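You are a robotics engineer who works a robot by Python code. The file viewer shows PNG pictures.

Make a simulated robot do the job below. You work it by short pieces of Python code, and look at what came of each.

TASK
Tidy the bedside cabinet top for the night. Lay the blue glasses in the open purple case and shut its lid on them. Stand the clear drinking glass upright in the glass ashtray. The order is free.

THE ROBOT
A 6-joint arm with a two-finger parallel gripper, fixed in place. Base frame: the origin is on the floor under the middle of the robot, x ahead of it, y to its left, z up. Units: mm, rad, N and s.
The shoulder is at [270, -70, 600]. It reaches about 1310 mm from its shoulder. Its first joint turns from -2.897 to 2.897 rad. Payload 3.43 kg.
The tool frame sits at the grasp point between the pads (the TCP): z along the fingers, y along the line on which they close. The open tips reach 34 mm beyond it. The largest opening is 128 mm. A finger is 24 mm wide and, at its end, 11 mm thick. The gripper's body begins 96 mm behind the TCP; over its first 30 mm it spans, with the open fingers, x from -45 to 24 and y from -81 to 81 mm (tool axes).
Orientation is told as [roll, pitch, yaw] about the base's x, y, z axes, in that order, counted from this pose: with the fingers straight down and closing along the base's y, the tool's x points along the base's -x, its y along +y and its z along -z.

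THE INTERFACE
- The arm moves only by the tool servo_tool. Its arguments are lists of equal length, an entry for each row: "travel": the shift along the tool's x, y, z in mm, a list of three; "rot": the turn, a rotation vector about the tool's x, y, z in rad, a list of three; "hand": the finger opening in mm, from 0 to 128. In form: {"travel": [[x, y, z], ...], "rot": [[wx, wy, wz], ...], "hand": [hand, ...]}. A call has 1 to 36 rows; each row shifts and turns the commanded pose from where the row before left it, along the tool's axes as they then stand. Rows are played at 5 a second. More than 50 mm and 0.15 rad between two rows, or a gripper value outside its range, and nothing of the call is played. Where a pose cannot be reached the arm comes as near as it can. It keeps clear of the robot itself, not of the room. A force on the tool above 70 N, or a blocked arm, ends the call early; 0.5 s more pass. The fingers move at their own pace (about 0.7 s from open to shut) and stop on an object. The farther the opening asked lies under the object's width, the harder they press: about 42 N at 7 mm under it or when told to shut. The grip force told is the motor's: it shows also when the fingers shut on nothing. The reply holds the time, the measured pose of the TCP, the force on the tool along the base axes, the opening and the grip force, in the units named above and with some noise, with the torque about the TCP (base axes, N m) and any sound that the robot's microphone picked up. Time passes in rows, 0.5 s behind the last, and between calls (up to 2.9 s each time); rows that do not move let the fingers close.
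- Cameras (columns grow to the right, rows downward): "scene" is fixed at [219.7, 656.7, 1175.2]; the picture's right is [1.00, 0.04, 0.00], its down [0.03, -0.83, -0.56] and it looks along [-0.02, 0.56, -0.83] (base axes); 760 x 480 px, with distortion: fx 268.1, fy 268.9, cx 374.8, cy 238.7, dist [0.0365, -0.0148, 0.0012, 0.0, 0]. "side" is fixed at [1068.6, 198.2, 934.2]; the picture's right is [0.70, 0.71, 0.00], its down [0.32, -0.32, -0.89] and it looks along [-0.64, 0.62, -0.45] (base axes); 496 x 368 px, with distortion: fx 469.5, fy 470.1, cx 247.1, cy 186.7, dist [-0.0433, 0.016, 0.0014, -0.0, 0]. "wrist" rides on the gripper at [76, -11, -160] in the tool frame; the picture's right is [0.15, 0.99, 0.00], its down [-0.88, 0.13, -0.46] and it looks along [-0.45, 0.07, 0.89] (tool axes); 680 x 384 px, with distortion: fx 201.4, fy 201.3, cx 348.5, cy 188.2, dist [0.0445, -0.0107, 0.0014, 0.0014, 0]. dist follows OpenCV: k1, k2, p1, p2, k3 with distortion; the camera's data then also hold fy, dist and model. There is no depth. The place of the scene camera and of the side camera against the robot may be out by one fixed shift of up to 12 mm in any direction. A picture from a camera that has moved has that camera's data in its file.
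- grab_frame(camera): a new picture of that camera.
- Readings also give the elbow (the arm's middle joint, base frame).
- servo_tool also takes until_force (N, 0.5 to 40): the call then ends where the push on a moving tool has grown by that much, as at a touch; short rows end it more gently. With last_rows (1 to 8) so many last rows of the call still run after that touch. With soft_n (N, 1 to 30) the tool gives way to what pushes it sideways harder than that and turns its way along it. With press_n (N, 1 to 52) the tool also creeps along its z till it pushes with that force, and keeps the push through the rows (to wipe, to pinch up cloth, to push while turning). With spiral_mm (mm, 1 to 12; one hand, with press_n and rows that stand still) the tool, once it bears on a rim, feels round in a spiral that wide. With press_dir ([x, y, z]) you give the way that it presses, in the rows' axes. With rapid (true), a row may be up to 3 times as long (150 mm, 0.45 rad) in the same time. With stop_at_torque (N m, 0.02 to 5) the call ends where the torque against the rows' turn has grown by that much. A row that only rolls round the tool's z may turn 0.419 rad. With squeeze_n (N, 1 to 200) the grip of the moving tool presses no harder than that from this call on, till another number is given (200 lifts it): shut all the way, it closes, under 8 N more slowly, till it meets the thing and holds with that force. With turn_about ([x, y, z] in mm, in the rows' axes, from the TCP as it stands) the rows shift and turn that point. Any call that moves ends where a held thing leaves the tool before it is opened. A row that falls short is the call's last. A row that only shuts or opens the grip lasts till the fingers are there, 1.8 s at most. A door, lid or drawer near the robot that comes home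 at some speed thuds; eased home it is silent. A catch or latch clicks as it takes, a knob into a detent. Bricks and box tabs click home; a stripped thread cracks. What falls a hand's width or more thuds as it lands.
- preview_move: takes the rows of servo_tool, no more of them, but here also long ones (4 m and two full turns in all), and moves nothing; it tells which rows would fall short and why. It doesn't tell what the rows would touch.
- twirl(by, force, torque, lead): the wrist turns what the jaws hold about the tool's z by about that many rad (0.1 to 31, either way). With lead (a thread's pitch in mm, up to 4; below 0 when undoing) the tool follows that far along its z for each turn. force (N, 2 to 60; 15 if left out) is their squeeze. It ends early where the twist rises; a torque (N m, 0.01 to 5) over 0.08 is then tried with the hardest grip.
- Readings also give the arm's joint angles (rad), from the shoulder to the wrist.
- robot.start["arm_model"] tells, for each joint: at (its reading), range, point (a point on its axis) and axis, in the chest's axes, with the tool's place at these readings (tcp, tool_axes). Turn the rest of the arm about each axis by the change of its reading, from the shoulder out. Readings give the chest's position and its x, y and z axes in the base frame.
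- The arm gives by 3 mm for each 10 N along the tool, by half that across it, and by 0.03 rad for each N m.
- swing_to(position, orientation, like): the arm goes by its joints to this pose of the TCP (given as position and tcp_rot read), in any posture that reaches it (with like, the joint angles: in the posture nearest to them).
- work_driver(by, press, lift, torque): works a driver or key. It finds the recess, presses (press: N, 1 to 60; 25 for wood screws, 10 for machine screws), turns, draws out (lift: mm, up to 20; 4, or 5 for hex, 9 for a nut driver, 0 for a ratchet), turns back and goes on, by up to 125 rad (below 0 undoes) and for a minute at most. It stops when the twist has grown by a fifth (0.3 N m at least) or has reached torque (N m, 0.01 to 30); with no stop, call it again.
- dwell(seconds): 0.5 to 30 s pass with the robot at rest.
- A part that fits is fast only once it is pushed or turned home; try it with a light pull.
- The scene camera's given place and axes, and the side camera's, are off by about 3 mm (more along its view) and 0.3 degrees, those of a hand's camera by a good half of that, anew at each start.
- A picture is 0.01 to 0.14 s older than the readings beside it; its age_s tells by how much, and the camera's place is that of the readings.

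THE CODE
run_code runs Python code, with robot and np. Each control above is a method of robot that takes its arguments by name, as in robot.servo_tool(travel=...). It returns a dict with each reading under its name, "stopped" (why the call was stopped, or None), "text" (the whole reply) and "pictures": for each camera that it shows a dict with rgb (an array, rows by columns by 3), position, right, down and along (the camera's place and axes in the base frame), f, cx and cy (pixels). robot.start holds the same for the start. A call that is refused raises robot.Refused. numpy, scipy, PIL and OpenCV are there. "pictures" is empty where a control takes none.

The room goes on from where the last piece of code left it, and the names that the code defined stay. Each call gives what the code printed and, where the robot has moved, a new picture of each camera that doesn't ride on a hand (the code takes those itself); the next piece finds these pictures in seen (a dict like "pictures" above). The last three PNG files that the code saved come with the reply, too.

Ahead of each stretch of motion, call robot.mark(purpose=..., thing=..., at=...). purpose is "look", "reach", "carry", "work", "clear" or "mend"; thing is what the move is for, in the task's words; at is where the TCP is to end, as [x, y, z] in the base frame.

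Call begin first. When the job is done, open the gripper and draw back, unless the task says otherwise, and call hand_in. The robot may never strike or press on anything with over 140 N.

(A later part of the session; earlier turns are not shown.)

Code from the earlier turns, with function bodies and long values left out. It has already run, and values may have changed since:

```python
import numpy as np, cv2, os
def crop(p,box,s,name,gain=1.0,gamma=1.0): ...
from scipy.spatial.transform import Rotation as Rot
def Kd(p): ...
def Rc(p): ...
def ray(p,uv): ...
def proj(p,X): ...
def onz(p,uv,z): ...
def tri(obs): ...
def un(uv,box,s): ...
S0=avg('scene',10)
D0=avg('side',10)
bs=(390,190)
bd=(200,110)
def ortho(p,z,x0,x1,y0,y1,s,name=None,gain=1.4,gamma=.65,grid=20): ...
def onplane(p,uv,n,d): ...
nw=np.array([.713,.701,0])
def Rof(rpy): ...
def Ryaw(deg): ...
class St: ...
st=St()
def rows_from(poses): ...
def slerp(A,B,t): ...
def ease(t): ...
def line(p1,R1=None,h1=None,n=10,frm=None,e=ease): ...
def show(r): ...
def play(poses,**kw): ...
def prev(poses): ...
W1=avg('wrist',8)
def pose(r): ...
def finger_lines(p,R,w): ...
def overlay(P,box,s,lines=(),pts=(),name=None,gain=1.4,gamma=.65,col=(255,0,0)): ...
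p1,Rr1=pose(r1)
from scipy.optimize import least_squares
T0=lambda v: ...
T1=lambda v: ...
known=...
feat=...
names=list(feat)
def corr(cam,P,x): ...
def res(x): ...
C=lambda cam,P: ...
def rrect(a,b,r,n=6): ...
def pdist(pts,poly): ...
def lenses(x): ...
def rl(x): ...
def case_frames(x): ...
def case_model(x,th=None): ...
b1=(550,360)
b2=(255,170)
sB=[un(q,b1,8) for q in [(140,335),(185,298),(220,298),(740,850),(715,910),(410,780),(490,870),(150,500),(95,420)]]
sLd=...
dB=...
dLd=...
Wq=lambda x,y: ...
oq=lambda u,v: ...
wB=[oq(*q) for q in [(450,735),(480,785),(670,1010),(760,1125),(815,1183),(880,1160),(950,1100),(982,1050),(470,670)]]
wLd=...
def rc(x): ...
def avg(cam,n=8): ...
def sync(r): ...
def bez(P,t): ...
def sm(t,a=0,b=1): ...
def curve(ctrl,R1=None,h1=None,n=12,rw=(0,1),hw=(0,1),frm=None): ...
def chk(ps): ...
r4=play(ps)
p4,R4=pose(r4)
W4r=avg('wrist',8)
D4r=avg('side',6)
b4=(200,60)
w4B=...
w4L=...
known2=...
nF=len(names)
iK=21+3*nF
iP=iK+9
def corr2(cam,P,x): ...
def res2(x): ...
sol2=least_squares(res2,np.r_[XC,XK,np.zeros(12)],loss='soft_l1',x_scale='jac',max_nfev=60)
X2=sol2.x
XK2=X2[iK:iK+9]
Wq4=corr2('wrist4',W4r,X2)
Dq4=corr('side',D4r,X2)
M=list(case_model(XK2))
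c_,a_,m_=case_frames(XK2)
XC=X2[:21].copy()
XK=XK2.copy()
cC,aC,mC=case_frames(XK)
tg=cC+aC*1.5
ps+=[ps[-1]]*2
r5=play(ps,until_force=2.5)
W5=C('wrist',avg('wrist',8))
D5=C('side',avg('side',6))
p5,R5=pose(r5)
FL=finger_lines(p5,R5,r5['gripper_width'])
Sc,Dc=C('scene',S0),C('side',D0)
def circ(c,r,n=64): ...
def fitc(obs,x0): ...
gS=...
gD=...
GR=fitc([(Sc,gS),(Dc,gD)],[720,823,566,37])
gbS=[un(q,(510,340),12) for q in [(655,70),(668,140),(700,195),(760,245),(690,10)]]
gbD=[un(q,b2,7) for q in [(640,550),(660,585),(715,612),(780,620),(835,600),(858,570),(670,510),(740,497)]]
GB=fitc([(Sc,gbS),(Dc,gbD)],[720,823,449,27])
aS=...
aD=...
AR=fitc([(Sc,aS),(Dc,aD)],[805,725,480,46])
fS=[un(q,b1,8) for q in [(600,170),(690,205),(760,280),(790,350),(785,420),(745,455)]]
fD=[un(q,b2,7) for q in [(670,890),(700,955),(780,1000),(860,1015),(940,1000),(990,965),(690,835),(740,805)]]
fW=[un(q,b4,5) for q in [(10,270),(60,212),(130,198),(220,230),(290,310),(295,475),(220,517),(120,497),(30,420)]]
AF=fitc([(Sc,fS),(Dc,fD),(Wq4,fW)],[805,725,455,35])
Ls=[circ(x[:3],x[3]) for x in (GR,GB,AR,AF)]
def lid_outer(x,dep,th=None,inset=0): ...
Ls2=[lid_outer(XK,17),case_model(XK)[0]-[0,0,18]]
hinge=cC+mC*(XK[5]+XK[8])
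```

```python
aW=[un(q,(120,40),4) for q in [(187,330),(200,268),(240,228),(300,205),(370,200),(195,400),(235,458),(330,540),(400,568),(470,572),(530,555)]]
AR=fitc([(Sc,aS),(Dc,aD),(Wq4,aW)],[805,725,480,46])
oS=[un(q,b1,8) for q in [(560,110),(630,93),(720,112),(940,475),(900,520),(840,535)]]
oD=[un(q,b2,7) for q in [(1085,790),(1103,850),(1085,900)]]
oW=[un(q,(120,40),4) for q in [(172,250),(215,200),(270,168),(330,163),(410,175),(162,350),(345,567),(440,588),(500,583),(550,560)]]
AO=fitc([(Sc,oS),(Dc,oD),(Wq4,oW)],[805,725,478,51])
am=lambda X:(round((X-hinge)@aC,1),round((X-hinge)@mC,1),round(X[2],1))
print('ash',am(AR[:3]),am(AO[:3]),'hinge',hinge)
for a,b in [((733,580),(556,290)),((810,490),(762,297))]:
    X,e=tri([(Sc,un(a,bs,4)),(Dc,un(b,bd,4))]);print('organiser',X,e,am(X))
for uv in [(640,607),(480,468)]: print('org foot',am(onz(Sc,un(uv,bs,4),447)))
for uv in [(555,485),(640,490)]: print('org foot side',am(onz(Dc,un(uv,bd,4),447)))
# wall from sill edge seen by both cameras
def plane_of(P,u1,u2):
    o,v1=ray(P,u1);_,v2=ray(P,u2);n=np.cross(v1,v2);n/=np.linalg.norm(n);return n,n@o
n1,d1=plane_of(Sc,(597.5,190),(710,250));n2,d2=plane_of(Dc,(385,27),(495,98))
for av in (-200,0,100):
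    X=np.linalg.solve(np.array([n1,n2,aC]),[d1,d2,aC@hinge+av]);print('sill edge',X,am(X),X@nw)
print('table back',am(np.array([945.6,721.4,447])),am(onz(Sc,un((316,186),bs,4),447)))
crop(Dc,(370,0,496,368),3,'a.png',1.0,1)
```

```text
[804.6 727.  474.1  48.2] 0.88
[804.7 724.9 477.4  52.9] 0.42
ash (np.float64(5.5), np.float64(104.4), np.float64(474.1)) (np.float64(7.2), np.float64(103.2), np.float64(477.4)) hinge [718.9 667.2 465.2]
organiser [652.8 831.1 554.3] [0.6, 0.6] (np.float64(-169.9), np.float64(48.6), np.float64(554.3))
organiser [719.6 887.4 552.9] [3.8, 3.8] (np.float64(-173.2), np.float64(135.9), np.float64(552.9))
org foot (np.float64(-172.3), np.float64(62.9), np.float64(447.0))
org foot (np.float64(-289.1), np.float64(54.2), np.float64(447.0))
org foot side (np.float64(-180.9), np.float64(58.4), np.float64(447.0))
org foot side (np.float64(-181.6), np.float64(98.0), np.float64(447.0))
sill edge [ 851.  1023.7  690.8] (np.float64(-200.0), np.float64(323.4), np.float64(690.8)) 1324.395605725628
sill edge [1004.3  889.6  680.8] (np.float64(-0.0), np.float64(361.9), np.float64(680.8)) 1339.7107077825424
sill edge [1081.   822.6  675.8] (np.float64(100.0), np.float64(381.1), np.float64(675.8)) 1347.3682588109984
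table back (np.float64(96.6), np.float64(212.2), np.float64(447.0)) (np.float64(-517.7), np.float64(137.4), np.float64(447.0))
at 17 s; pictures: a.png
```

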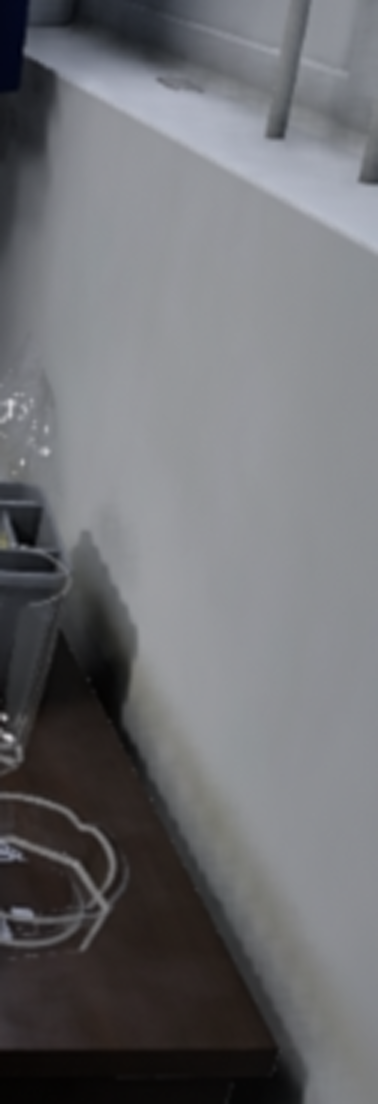

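```python
for uv in [(62,212),(172,312),(1118,1118),(1160,1155)]:
    X=onz(Sc,un(uv,bs,4),0);print('wall foot',X,am(X),(X@nw).round(1))
Z=np.array([0,0,1.])
yawL=np.degrees(np.arctan2(mC[1],mC[0]));print(yawL)
def Rlid(beta):
    b=np.radians(beta);z=-mC*np.sin(b)-Z*np.cos(b);x=-mC*np.cos(b)+Z*np.sin(b);return np.c_[x,np.cross(z,x),z]
def tcp_for(m,z,beta,a=7):
    R=Rlid(beta);return hinge+aC*a+mC*m+Z*z-R@np.array([11.5,0,34]),R
print(Rlid(0)-Ryaw(yawL))
pA,RA=tcp_for(65+25*np.tan(np.radians(10)),45,10);print(pA,am(pA),am(pA-RA[:,2]*251))
sync(r5)
rel=[(st.p.copy(),st.R,33),(st.p.copy(),st.R,33)]
ps=curve([st.p+[0,0,70],st.p+[0,0,80],pA-RA[:,2]*22,pA],RA,110,n=17,rw=(.15,.97),hw=(.25,.9),frm=rel[-1])
chk(rel+ps);prev(rel+ps)
for p,R,h in ps:
    print(am(p),round(h),[am(p+R@np.array([0,s*(h/2+5),34])) for s in (1,-1)].__repr__().replace('np.float64',''))
```

```text
wall foot [ 351.6 1419.3    0. ] (np.float64(-819.0), np.float64(172.6), np.float64(0.0)) 1245.7
wall foot [ 482.3 1279.3    0. ] (np.float64(-628.1), np.float64(189.6), np.float64(0.0)) 1240.7
wall foot [1200.1  566.3    0. ] (np.float64(375.4), np.float64(317.6), np.float64(0.0)) 1252.7
wall foot [1223.4  542.4    0. ] (np.float64(408.6), np.float64(321.3), np.float64(0.0)) 1252.5
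37.925983470181976
[[ 0.  0. -0.]
 [ 0.  0. -0.]
 [ 0.  0.  0.]]
[791.5 714.9 541.7] (np.float64(7.0), np.float64(86.6), np.float64(541.7)) (np.float64(7.0), np.float64(130.2), np.float64(788.8))
19 max step 15.0 0.142
every row is in reach
(np.float64(-0.8), np.float64(-30.1), np.float64(508.1)) 33 [((-0.6), (-51.6), (474.1)), ((-0.9), (-8.6), (474.2))]
(np.float64(-0.8), np.float64(-29.9), np.float64(518.6)) 33 [((-0.6), (-51.4), (484.6)), ((-0.9), (-8.4), (484.6))]
(np.float64(-0.7), np.float64(-29.2), np.float64(529.4)) 33 [((-1.1), (-50.7), (495.4)), ((-0.1), (-7.7), (495.4))]
(np.float64(-0.6), np.float64(-27.4), np.float64(539.7)) 33 [((-2.4), (-49.1), (505.8)), ((1.9), (-6.3), (505.5))]
(np.float64(-0.4), np.float64(-23.9), np.float64(548.7)) 36 [((-4.3), (-47.2), (515.0)), ((4.7), (-1.9), (514.4))]
(np.float64(-0.0), np.float64(-18.2), np.float64(555.9)) 42 [((-7.1), (-43.9), (522.5)), ((8.7), (5.4), (521.4))]
(np.float64(0.5), np.float64(-9.9), np.float64(561.2)) 49 [((-10.8), (-38.0), (528.0)), ((13.9), (15.1), (526.4))]
(np.float64(1.2), np.float64(1.0), np.float64(564.4)) 56 [((-15.5), (-29.0), (531.5)), ((20.3), (26.9), (529.4))]
(np.float64(2.1), np.float64(14.1), np.float64(565.5)) 65 [((-21.0), (-16.9), (532.9)), ((27.7), (39.9), (530.4))]
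(np.float64(3.0), np.float64(28.6), np.float64(564.9)) 73 [((-27.0), (-2.1), (532.6)), ((35.6), (52.9), (529.7))]
(np.float64(4.0), np.float64(43.5), np.float64(562.9)) 82 [((-33.3), (14.5), (530.7)), ((43.7), (64.9), (527.6))]
(np.float64(4.9), np.float64(57.4), np.float64(559.8)) 90 [((-39.2), (31.4), (527.6)), ((51.2), (74.7), (524.7))]
(np.float64(5.7), np.float64(69.2), np.float64(556.1)) 98 [((-44.5), (47.5), (523.7)), ((57.6), (81.4), (521.2))]
(np.float64(6.3), np.float64(78.1), np.float64(552.1)) 104 [((-48.9), (61.2), (519.4)), ((62.7), (84.6), (517.6))]
(np.float64(6.7), np.float64(83.7), np.float64(548.2)) 109 [((-52.0), (71.7), (515.1)), ((66.1), (84.6), (514.1))]
(np.float64(6.9), np.float64(86.3), np.float64(544.6)) 110 [((-52.9), (78.7), (511.3)), ((67.0), (82.3), (510.9))]
(np.float64(7.0), np.float64(86.6), np.float64(541.7)) 110 [((-53.0), (80.7), (508.2)), ((67.0), (80.7), (508.2))]
at 17 s; pictures: scene, side
```

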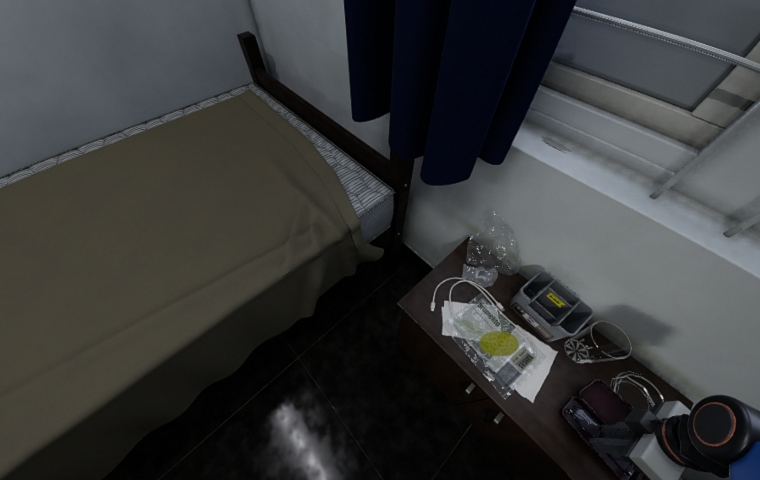

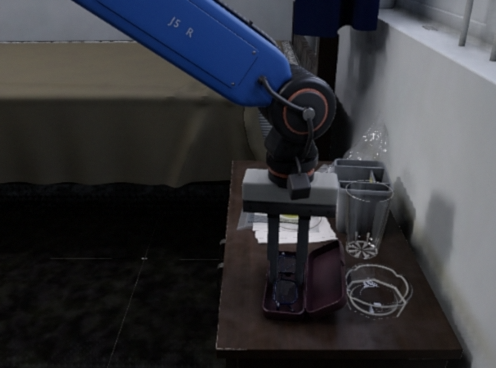

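```python
am=lambda X:(round(float((X-hinge)@aC),1),round(float((X-hinge)@mC),1),round(float(X[2]),1))
B0=16;tb=np.tan(np.radians(B0))
pA,RA=tcp_for(64.5+22*tb,42,B0)
sync(r5)
robot.mark(purpose='clear',thing='blue glasses',at=(st.p+[0,0,18]).tolist())
rel=[(st.p.copy(),st.R,33)];rel+=line(st.p+[0,0,18],None,33,n=3,frm=rel[-1])
r6=play(rel)
robot.mark(purpose='reach',thing='lid of the purple case',at=pA.tolist())
ps=curve([st.p+[0,0,50],st.p+[0,0,60]+mC*20,pA-RA[:,2]*28,pA],RA,110,n=16,rw=(.08,.97),hw=(.1,.85));chk(ps)
r7=play(ps)
W7=C('wrist',avg('wrist',8));D7=C('side',avg('side',6));S7=C('scene',avg('scene',6))
p7,R7=pose(r7);FL=finger_lines(p7,R7,r7['gripper_width']);print(am(p7),am(p7+R7@[11.5,0,34]))
overlay(W7,(170,20,530,260),3,M+[circ(AO[:3],AO[3])],name='a.png')
overlay(D7,(255,190,425,330),7,FL,name='b.png')
```

```text
stopped None | t 18.9 pos [694.6, 648.3, 518.5] rot [0.0, 0.001, 2.239] F [-0.2, 0.3, 0.3] M [0.02, 0.01, 0.0] w 31.6 gf 0.1
    joint angles: [-1.038, 0.702, 0.0, 1.466, -0.003, 0.972, -1.201]
    joints allow a turn about the tool's z of: [4.189, -1.745]
cmd-meas [ 0.   1.  -1.6]
16 max step 15.8 0.14
stopped None | t 24.0 pos [797.1, 717.5, 544.1] rot [0.007, 0.253, 0.661] F [-2.7, 1.1, 10.2] M [0.5, -0.55, 0.1] w 36.1 gf 0.1
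    joint angles: [-0.96, 1.049, 0.0, 0.73, 0.08, 1.6, 0.291]
    joints allow a turn about the tool's z of: [2.618, -3.142]
cmd-meas [-2.   0.3 -7.4]
(8.4, 92.6, 544.1) (8.2, 73.0, 514.1)
at 26 s; pictures: scene, side, a.png, b.png
```

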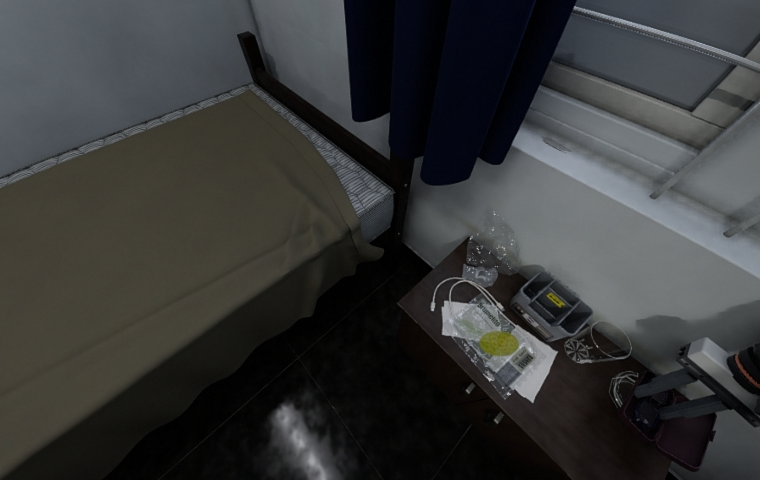

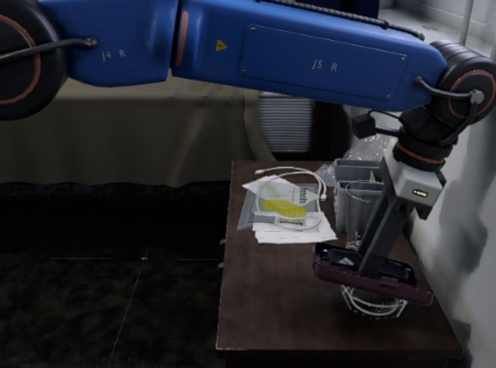

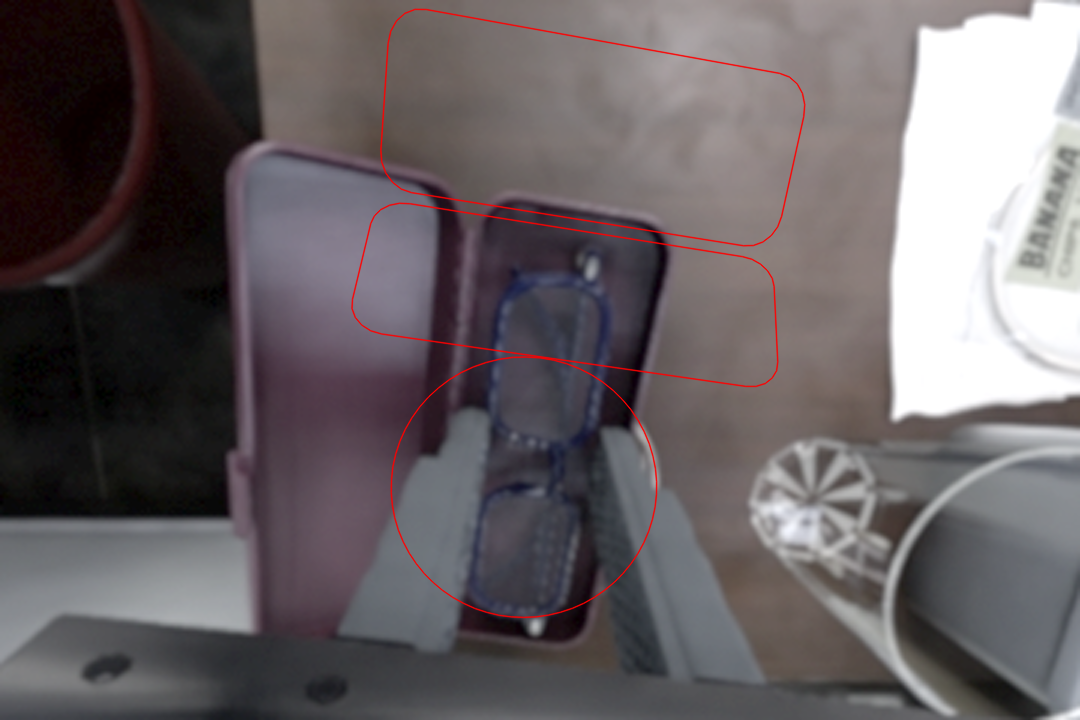

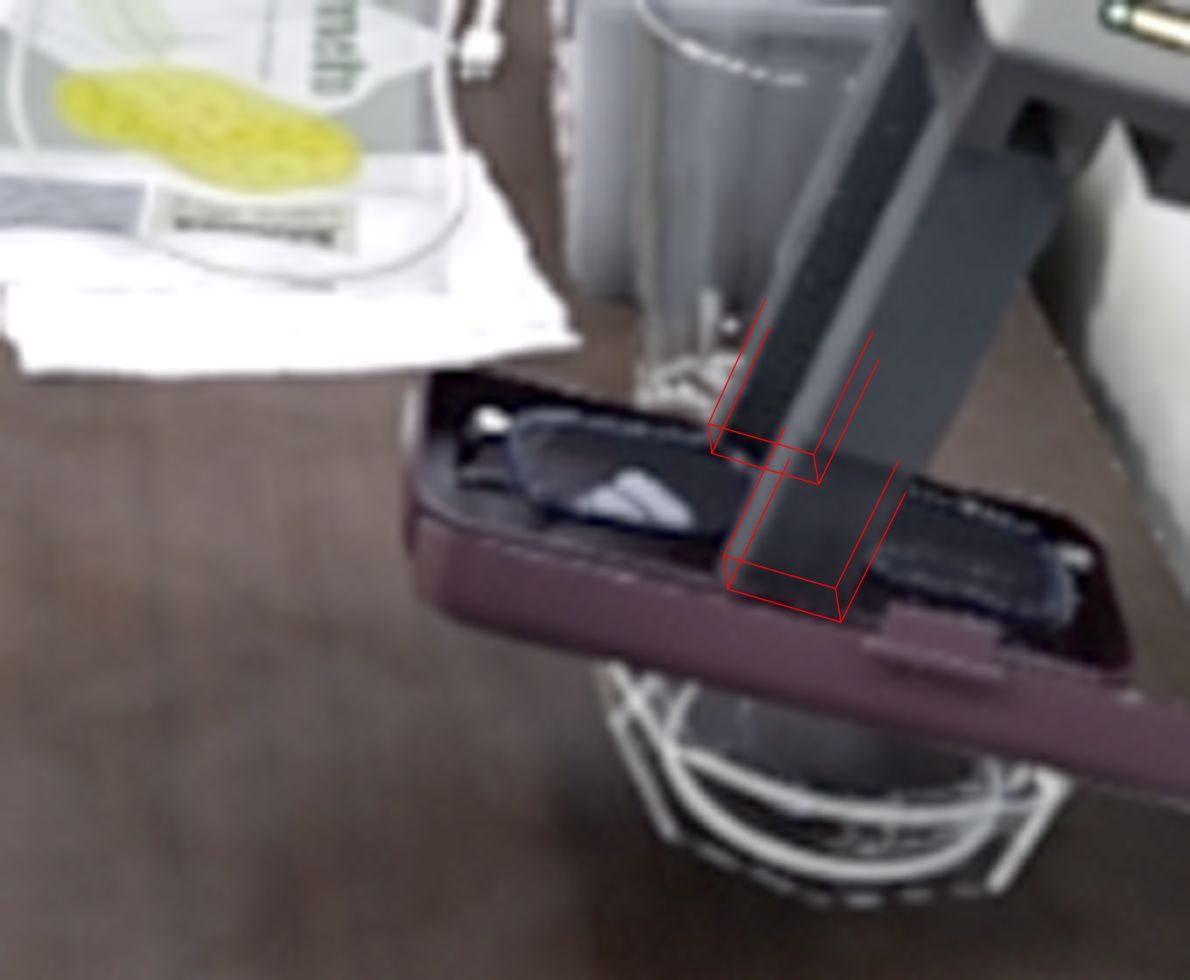

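```python
def case6(x,th=None):
    c=x[:3];R=Rot.from_rotvec(x[3:6]).as_matrix()@Rinit;A,B,r,_,g=XK[4:9];th=x[6] if th is None else th;q=rrect(A,B,r);a,m,z=R.T
    base=c+q[:,:1]*a+q[:,1:]*m;h=c+m*(B+g);d=-m*np.cos(th)+z*np.sin(th)
    return (base,h+q[:,:1]*a+(B+g-q[:,1:])*d),R
Rinit=R7@R5.T@np.c_[aC,mC,Z];c0=p7+R7@R5.T@(cC-p5)
b7=(170,20)
w7B=[un(q,b7,3) for q in [(520,196),(580,203),(640,213),(665,232),(660,300),(645,380),(598,600),(580,640),(530,638),(490,206),(476,240),(468,350)]]
w7L=[un(q,b7,3) for q in [(270,148),(330,160),(400,176),(445,190),(463,230),(458,350),(240,165),(235,200),(240,330),(247,450),(255,620)]]
d7B=[un(q,(255,190),7) for q in [(430,372),(520,385),(650,412),(950,485),(1060,510),(1100,545),(1125,630)]]
d7L=[un(q,(255,190),7) for q in [(430,520),(500,548),(630,578),(1130,697),(410,480),(412,410)]]
def r7f(x):
    (B_,L_),R=case6(x);return np.concatenate([pdist(w7B,proj(W7,B_)),pdist(w7L,proj(W7,L_)),.5*pdist(d7B,proj(D7,B_)),.5*pdist(d7L,proj(D7,L_))])
s=least_squares(r7f,np.r_[c0,0,0,0,XK[7]],loss='soft_l1',f_scale=.6,x_scale=[1,1,1,.01,.01,.01,.02]);X7=s.x
M7,RC7=case6(X7)
print('centre in tool',R7.T@(X7[:3]-p7),'before',R5.T@(cC-p5),'rot in tool deg',np.degrees(R7.T@X7[3:6]),'lid',np.degrees(X7[6]),np.abs(s.fun).mean())
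Ls=[circ(x[:3],x[3]) for x in (GR,GB,AO,AF)]
overlay(W7,(170,20,560,270),3,list(M7)+Ls,name='a.png')
overlay(D7,(290,170,450,330),7,list(M7)+Ls,name='b.png')
overlay(S7,(550,310,740,480),6,list(M7)+Ls,name='c.png',gain=2)
```

```text
centre in tool [ 1.4  4.5 34.1] before [ 0.7  1.3 33.7] rot in tool deg [ 7.2 -3.4 -0.7] lid 157.37922242991195 0.6286307690666092
at 26 s; pictures: a.png, b.png, c.png
```

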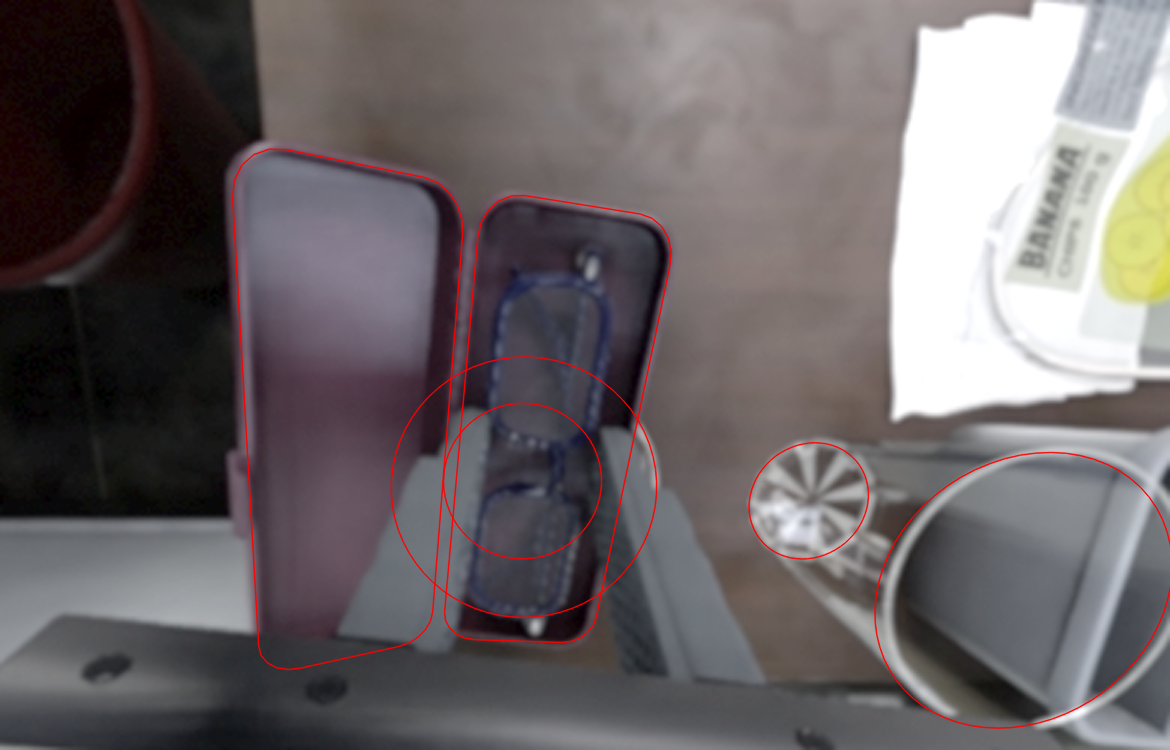

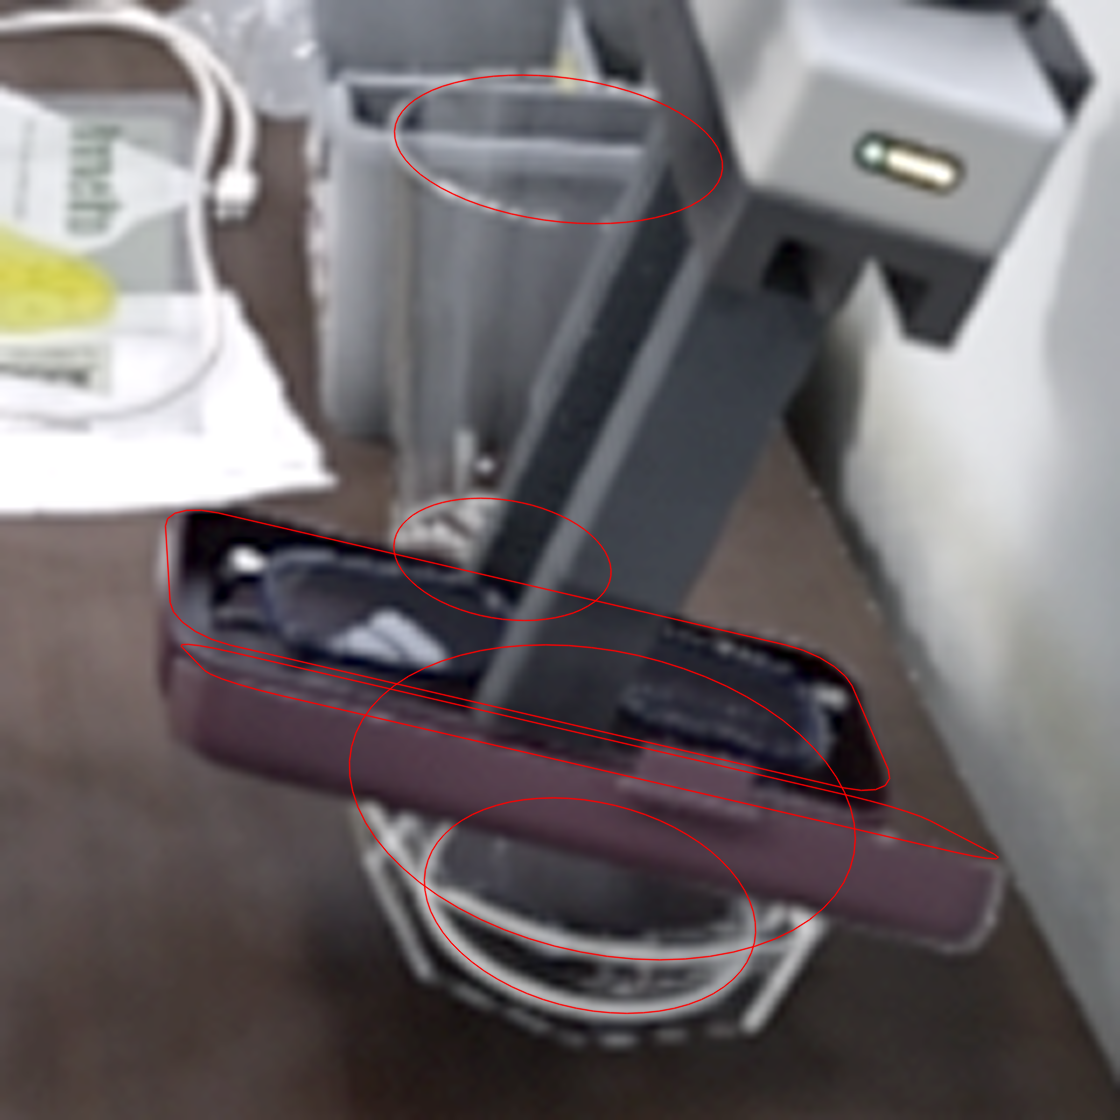

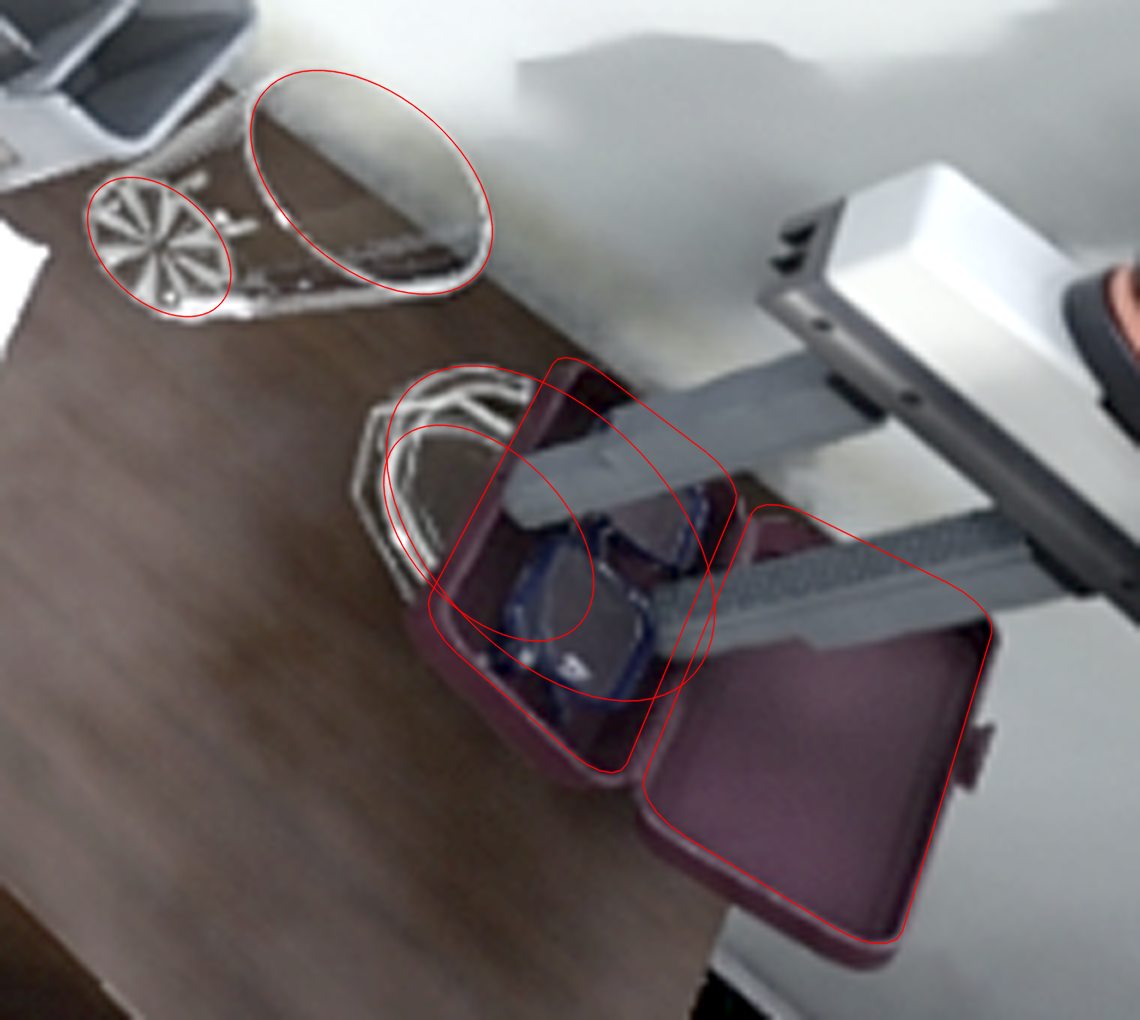

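```python
# case points in tool frame (as at the release)
Bq,Lq=case_model(XK);dens=lambda P:np.concatenate([np.linspace(a,b,8) for a,b in zip(P[:-1],P[1:])])
casepts=np.concatenate([dens(Bq),dens(Bq)-[0,0,18.5],dens(Lq),dens(lid_outer(XK,17))]);ct=(casepts-p5)@R5
def clear(ps):
    for p,R,h in ps:
        X=p+ct@R.T;da=np.linalg.norm(X[:,:2]-AO[:2],axis=1)-53;dz=X[:,2]-477.4
        print(am(p),'ash',np.maximum(da,dz).min().round(1),'glass',(np.linalg.norm(X[:,:2]-GR[:2],axis=1)-38).min().round(1),'tbl',(X[:,2].min()-447).round(1))
sync(r7);st.h=110
tg=p5-15*mC;tg[2]=512
ps=curve([st.p+[0,0,28]-mC*5,tg+[0,0,55]+mC*30,tg+[0,0,25],tg],R5,110,n=22,rw=(.12,.88));chk(ps);clear(ps)
```

```text
22 max step 12.2 0.119
(8.4, 91.7, 546.9) ash -0.0 glass 60.5 tbl 30.4
(8.3, 89.7, 549.9) ash 3.0 glass 60.5 tbl 33.4
(8.0, 86.2, 552.9) ash 6.1 glass 59.7 tbl 36.5
(7.6, 80.9, 555.7) ash 9.3 glass 57.8 tbl 39.7
(7.0, 73.9, 558.0) ash 12.2 glass 53.7 tbl 42.6
(6.4, 65.1, 559.7) ash 14.6 glass 46.5 tbl 45.0
(5.6, 55.0, 560.7) ash 16.4 glass 39.4 tbl 46.8
(4.7, 43.7, 560.9) ash 17.5 glass 33.9 tbl 47.9
(3.8, 31.8, 560.1) ash 17.9 glass 31.8 tbl 48.3
(2.9, 19.7, 558.4) ash 17.5 glass 34.0 tbl 47.9
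(2.1, 7.9, 555.9) ash 16.4 glass 40.5 tbl 46.8
(1.4, -3.1, 552.6) ash 14.6 glass 47.7 tbl 45.0
(0.7, -13.0, 548.8) ash 17.5 glass 50.5 tbl 42.5
(0.2, -21.6, 544.4) ash 19.1 glass 47.5 tbl 39.6
(-0.1, -28.7, 539.7) ash 24.4 glass 42.5 tbl 36.3
(-0.4, -34.4, 535.0) ash 28.0 glass 37.4 tbl 32.8
(-0.6, -38.6, 530.2) ash 30.7 glass 34.3 tbl 29.1
(-0.7, -41.5, 525.7) ash 31.5 glass 33.2 tbl 25.5
(-0.7, -43.4, 521.5) ash 28.9 glass 33.3 tbl 22.1
(-0.8, -44.5, 517.8) ash 25.5 glass 34.0 tbl 18.6
(-0.8, -45.0, 514.6) ash 22.3 glass 34.4 tbl 15.4
(-0.8, -45.1, 512.0) ash 19.7 glass 34.5 tbl 12.8
at 26 s; pictures: none, as the robot has not moved
```

```python
robot.mark(purpose='mend',thing='purple case',at=[float(tg[0]),float(tg[1]),499])
r8=play(ps)
W8=C('wrist',avg('wrist',8));D8=C('side',avg('side',6));S8=C('scene',avg('scene',6))
p8,R8=pose(r8)
M8=[p8+(X-p5)@R5@R8.T for X in case_model(XK)]
overlay(W8,(200,50,460,250),5,M8,name='a.png')
overlay(D8,(235,205,425,330),6,M8+Ls,name='b.png')
```

```text
stopped None | t 31.9 pos [680.0, 637.9, 506.7] rot [0.025, 0.011, 2.245] F [0.1, -0.1, -0.5] M [0.01, 0.0, 0.01] w 36.1 gf 0.0
    joint angles: [-1.047, 0.698, 0.0, 1.497, 0.0, 0.972, -1.197]
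    joints allow a turn about the tool's z of: [4.189, -1.745]
cmd-meas [2.8 2.2 5.3]
at 34 s; pictures: scene, side, a.png, b.png
```

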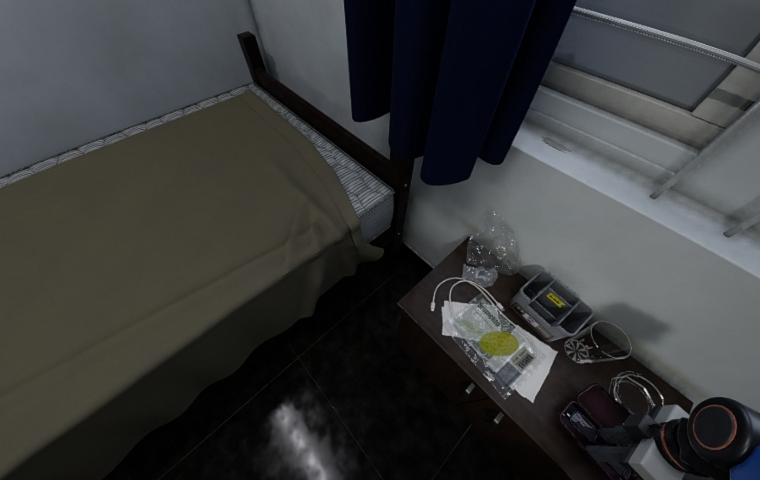

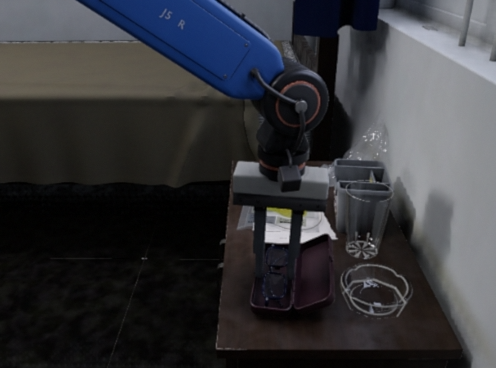

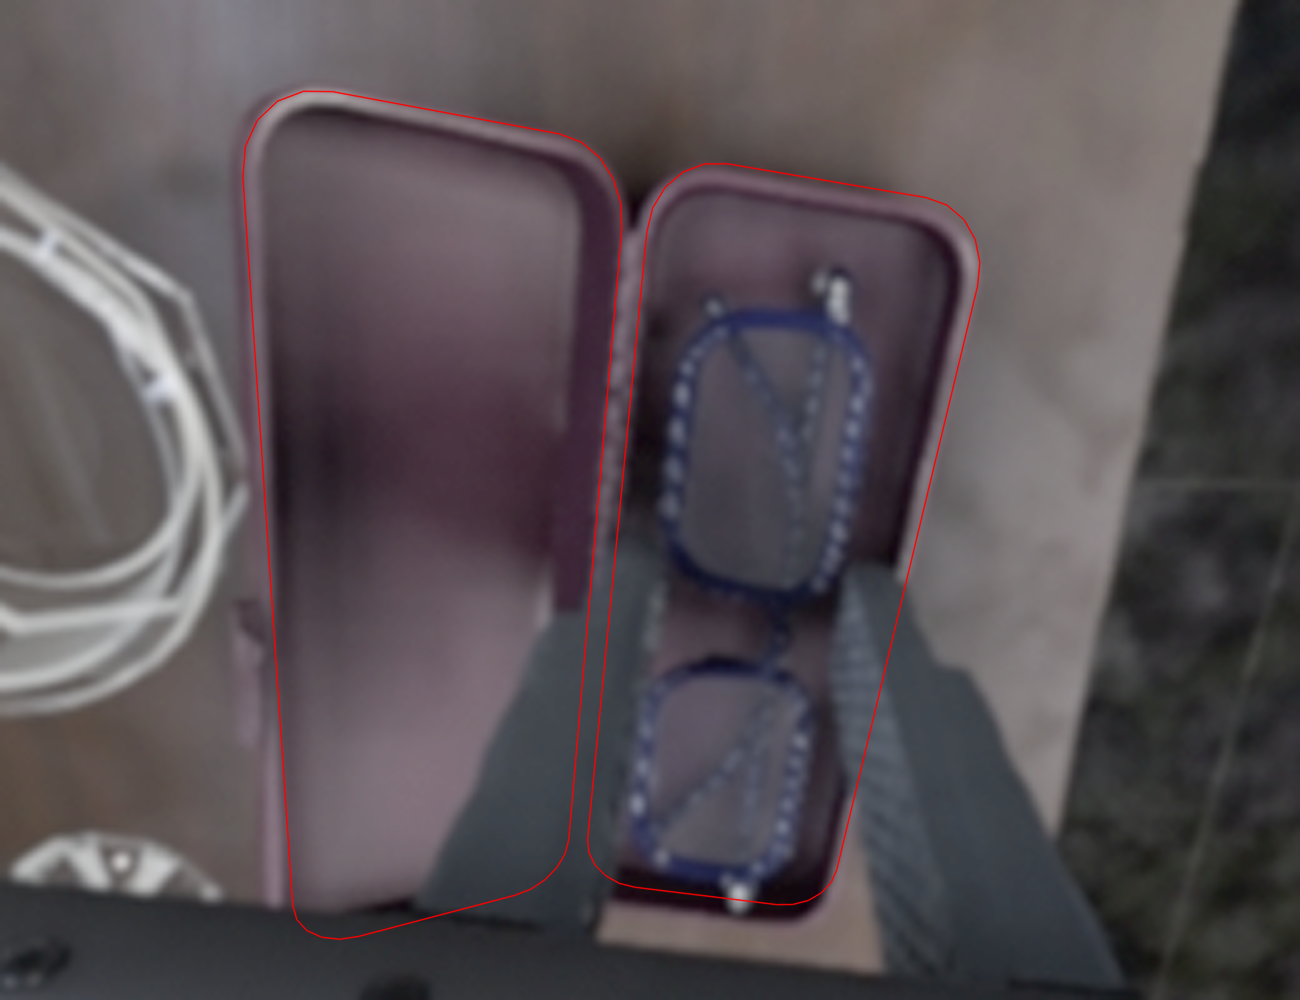

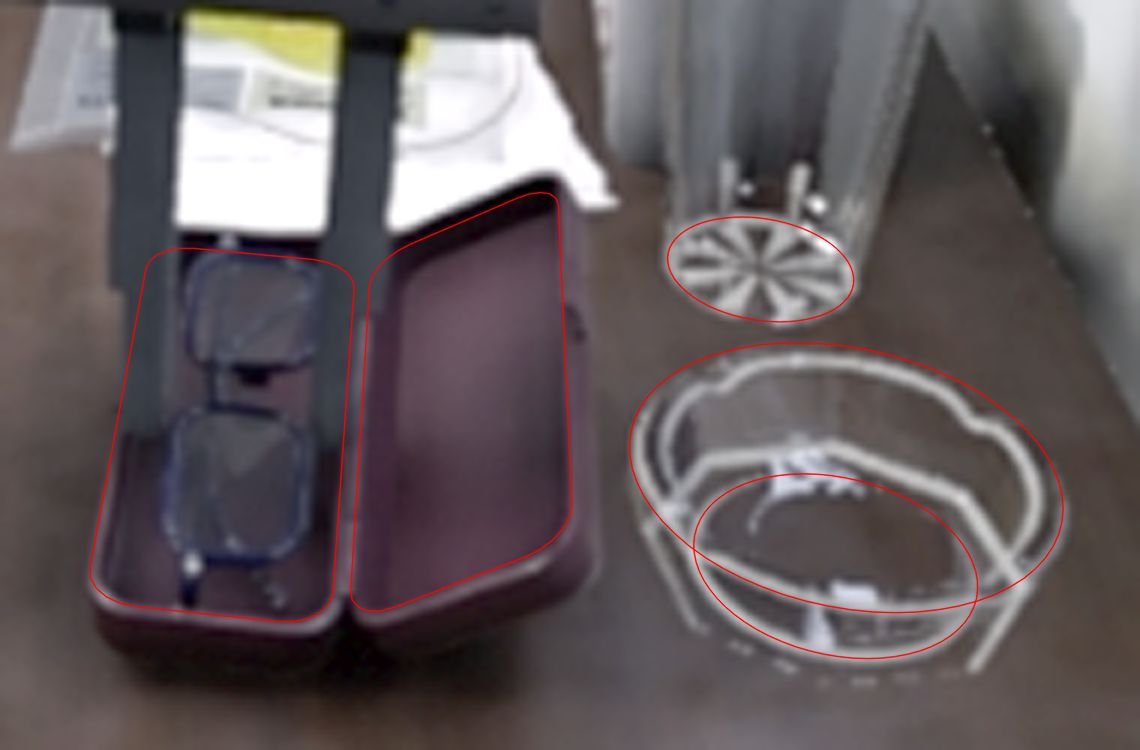

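```python
Rinit=R8@R5.T@np.c_[aC,mC,Z];c0=p8+R8@R5.T@(cC-p5)
b8=(200,50);bd8=(235,205)
w8B=[un(q,b8,5) for q in [(720,173),(800,187),(900,206),(950,228),(968,270),(945,380),(905,560),(665,195),(645,250),(625,420),(650,910),(760,920),(800,918)]]
w8L=[un(q,b8,5) for q in [(320,98),(420,115),(550,142),(605,175),(622,240),(600,480),(265,125),(252,180),(262,400),(272,700),(278,880)]]
d8B=[un(q,bd8,6) for q in [(96,590),(120,615),(200,625),(290,632),(330,615),(345,500),(355,350),(110,490),(200,233),(300,240)]]
d8L=[un(q,bd8,6) for q in [(380,622),(450,598),(530,567),(572,535),(570,400),(560,220),(545,177),(480,202),(410,235),(355,590)]]
def r8f(x):
    (B_,L_),R=case6(x);return np.concatenate([pdist(w8B,proj(W8,B_)),pdist(w8L,proj(W8,L_)),pdist(d8B,proj(D8,B_)),pdist(d8L,proj(D8,L_))])
s=least_squares(r8f,np.r_[c0,0,0,0,XK[7]],loss='soft_l1',f_scale=.6,x_scale=[1,1,1,.01,.01,.01,.02]);X8=s.x
M8,RC8=case6(X8)
print('centre',X8[:3],am(X8[:3]),'in tool',R8.T@(X8[:3]-p8),'rot in tool deg',np.degrees(R8.T@X8[3:6]),'lid',np.degrees(X8[6]),np.abs(s.fun).mean())
print('case normal (a,m) deg',np.degrees(RC8[:,2]@aC),np.degrees(RC8[:,2]@mC),'yaw',np.degrees(np.arctan2(RC8[1,0],RC8[0,0])))
overlay(W8,(200,50,460,250),5,list(M8),name='a.png')
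overlay(D8,(235,205,425,330),6,list(M8),name='b.png')
```

```text
centre [678.4 637.6 472.6] (-1.5, -50.1, 472.6) in tool [-1.1  0.6 34.1] rot in tool deg [ 0.2 -3.6  0. ] lid 146.7728029685967 0.30147114099165023
case normal (a,m) deg 2.9697957740776246 1.3324881628184881 yaw -51.85272200209171
at 34 s; pictures: a.png, b.png
```

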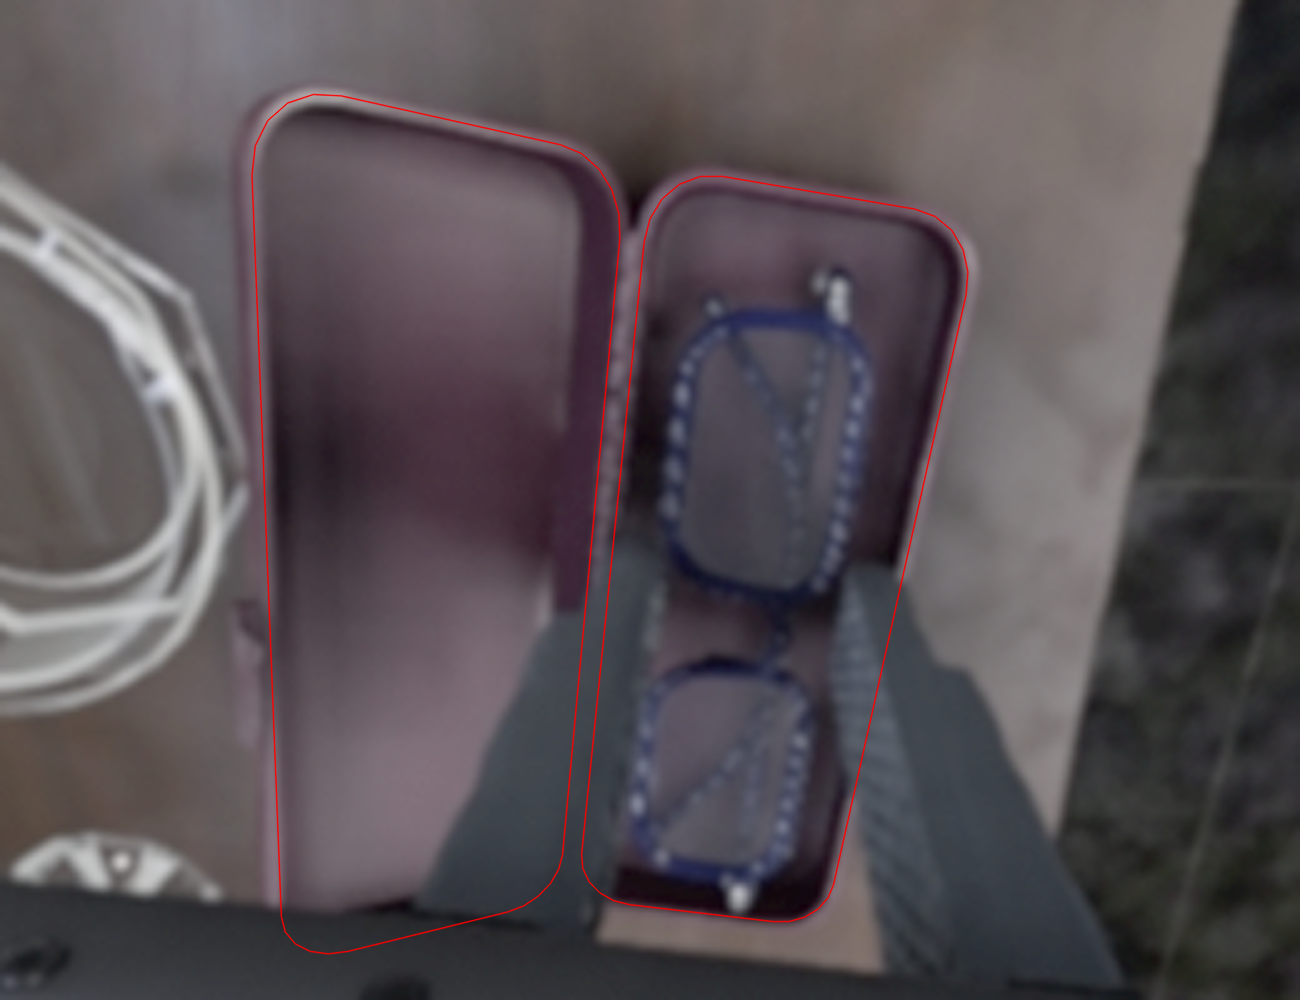

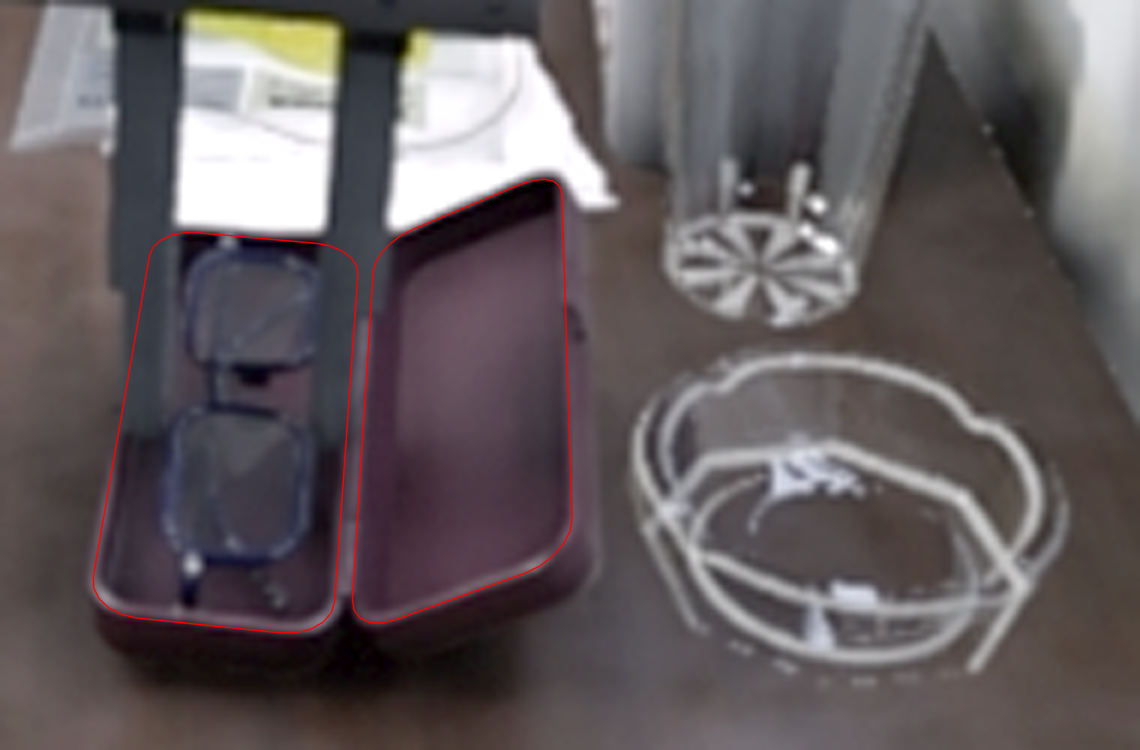

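```python
sync(r8);st.h=110
n=RC8[:,2];ax=np.cross(n,Z);dR=Rot.from_rotvec(ax/np.linalg.norm(ax)*np.arccos(n@Z)).as_matrix()
cT=X8[:3]+3*mC;cT[2]=465.2+1.5
pT=cT+dR@(p8-X8[:3])
ps=line(pT,dR@R8,110,n=4);ps+=line(pT-[0,0,3],None,110,n=3,frm=ps[-1],e=lambda t:t);ps+=[ps[-1]]*2
r9=play(ps,until_force=2.5)
```

```text
stopped stopped in row 9: the force on the tool changed by as much as was asked; the commanded pose now lies on the row's line, as far along as the tool got | t 40.1 pos [680.6, 641.5, 497.4] rot [-0.004, 0.06, 2.243] F [-0.7, -0.1, -0.5] M [0.02, 0.03, 0.01] w 36.1 gf 0.1
    mean force: [-0.2, 0.17, 0.23]
    joint angles: [-1.065, 0.705, 0.0, 1.499, -0.072, 0.955, -1.136]
    joints allow a turn about the tool's z of: [4.014, -1.745]
    stopped in row 9: the force on the tool changed by as much as was asked; the commanded pose now lies on the row's line, as far along as the tool got
cmd-meas [0. 0. 0.]
at 40 s; pictures: scene, side
```

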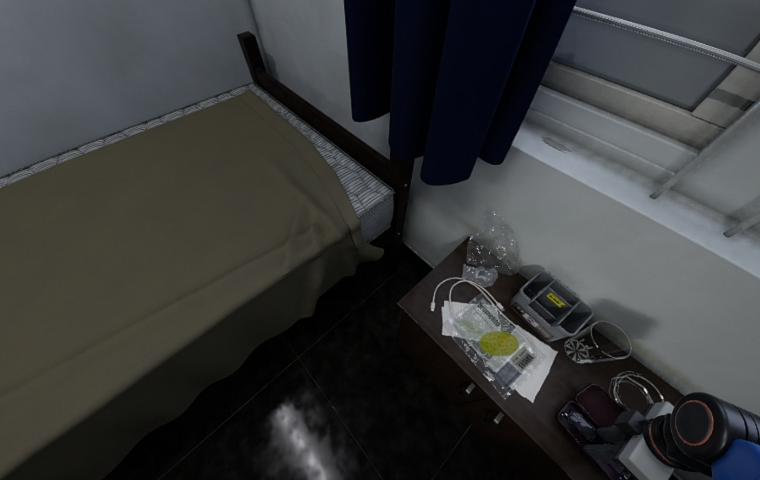

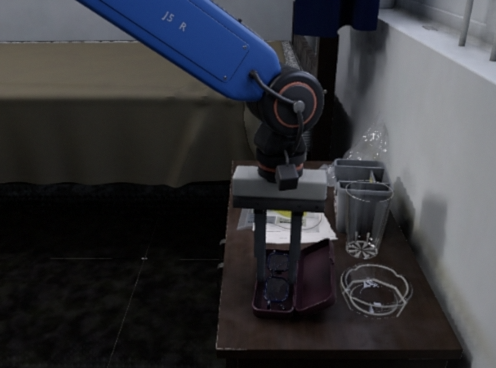

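```python
robot.mark(purpose='clear',thing='purple case',at=(st.p+[0,0,14]).tolist())
rel=[(st.p.copy(),st.R,29.3)]*2;rel+=line(st.p+[0,0,14],None,29.3,n=4,frm=rel[-1])
r10=play(rel)
W10=C('wrist',avg('wrist',8));D10=C('side',avg('side',6));S10=C('scene',avg('scene',6))
p10,R10=pose(r10)
XKg=XK.copy();XKg[:2]=cT[:2];XKg[3]=np.radians(-51.85)
overlay(W10,(200,50,460,250),5,list(case_model(XKg)),name='a.png')
overlay(D10,(235,205,425,330),6,list(case_model(XKg)),name='b.png')
```

```text
stopped None | t 42.5 pos [682.8, 642.5, 513.1] rot [0.0, 0.064, 2.245] F [-0.5, -0.1, 0.9] M [0.01, -0.02, -0.02] w 29.1 gf 0.0
    joint angles: [-1.065, 0.695, 0.0, 1.491, -0.072, 0.979, -1.138]
    joints allow a turn about the tool's z of: [4.014, -1.745]
cmd-meas [-2.2 -1.  -1.7]
at 42 s; pictures: scene, side, a.png, b.png
```

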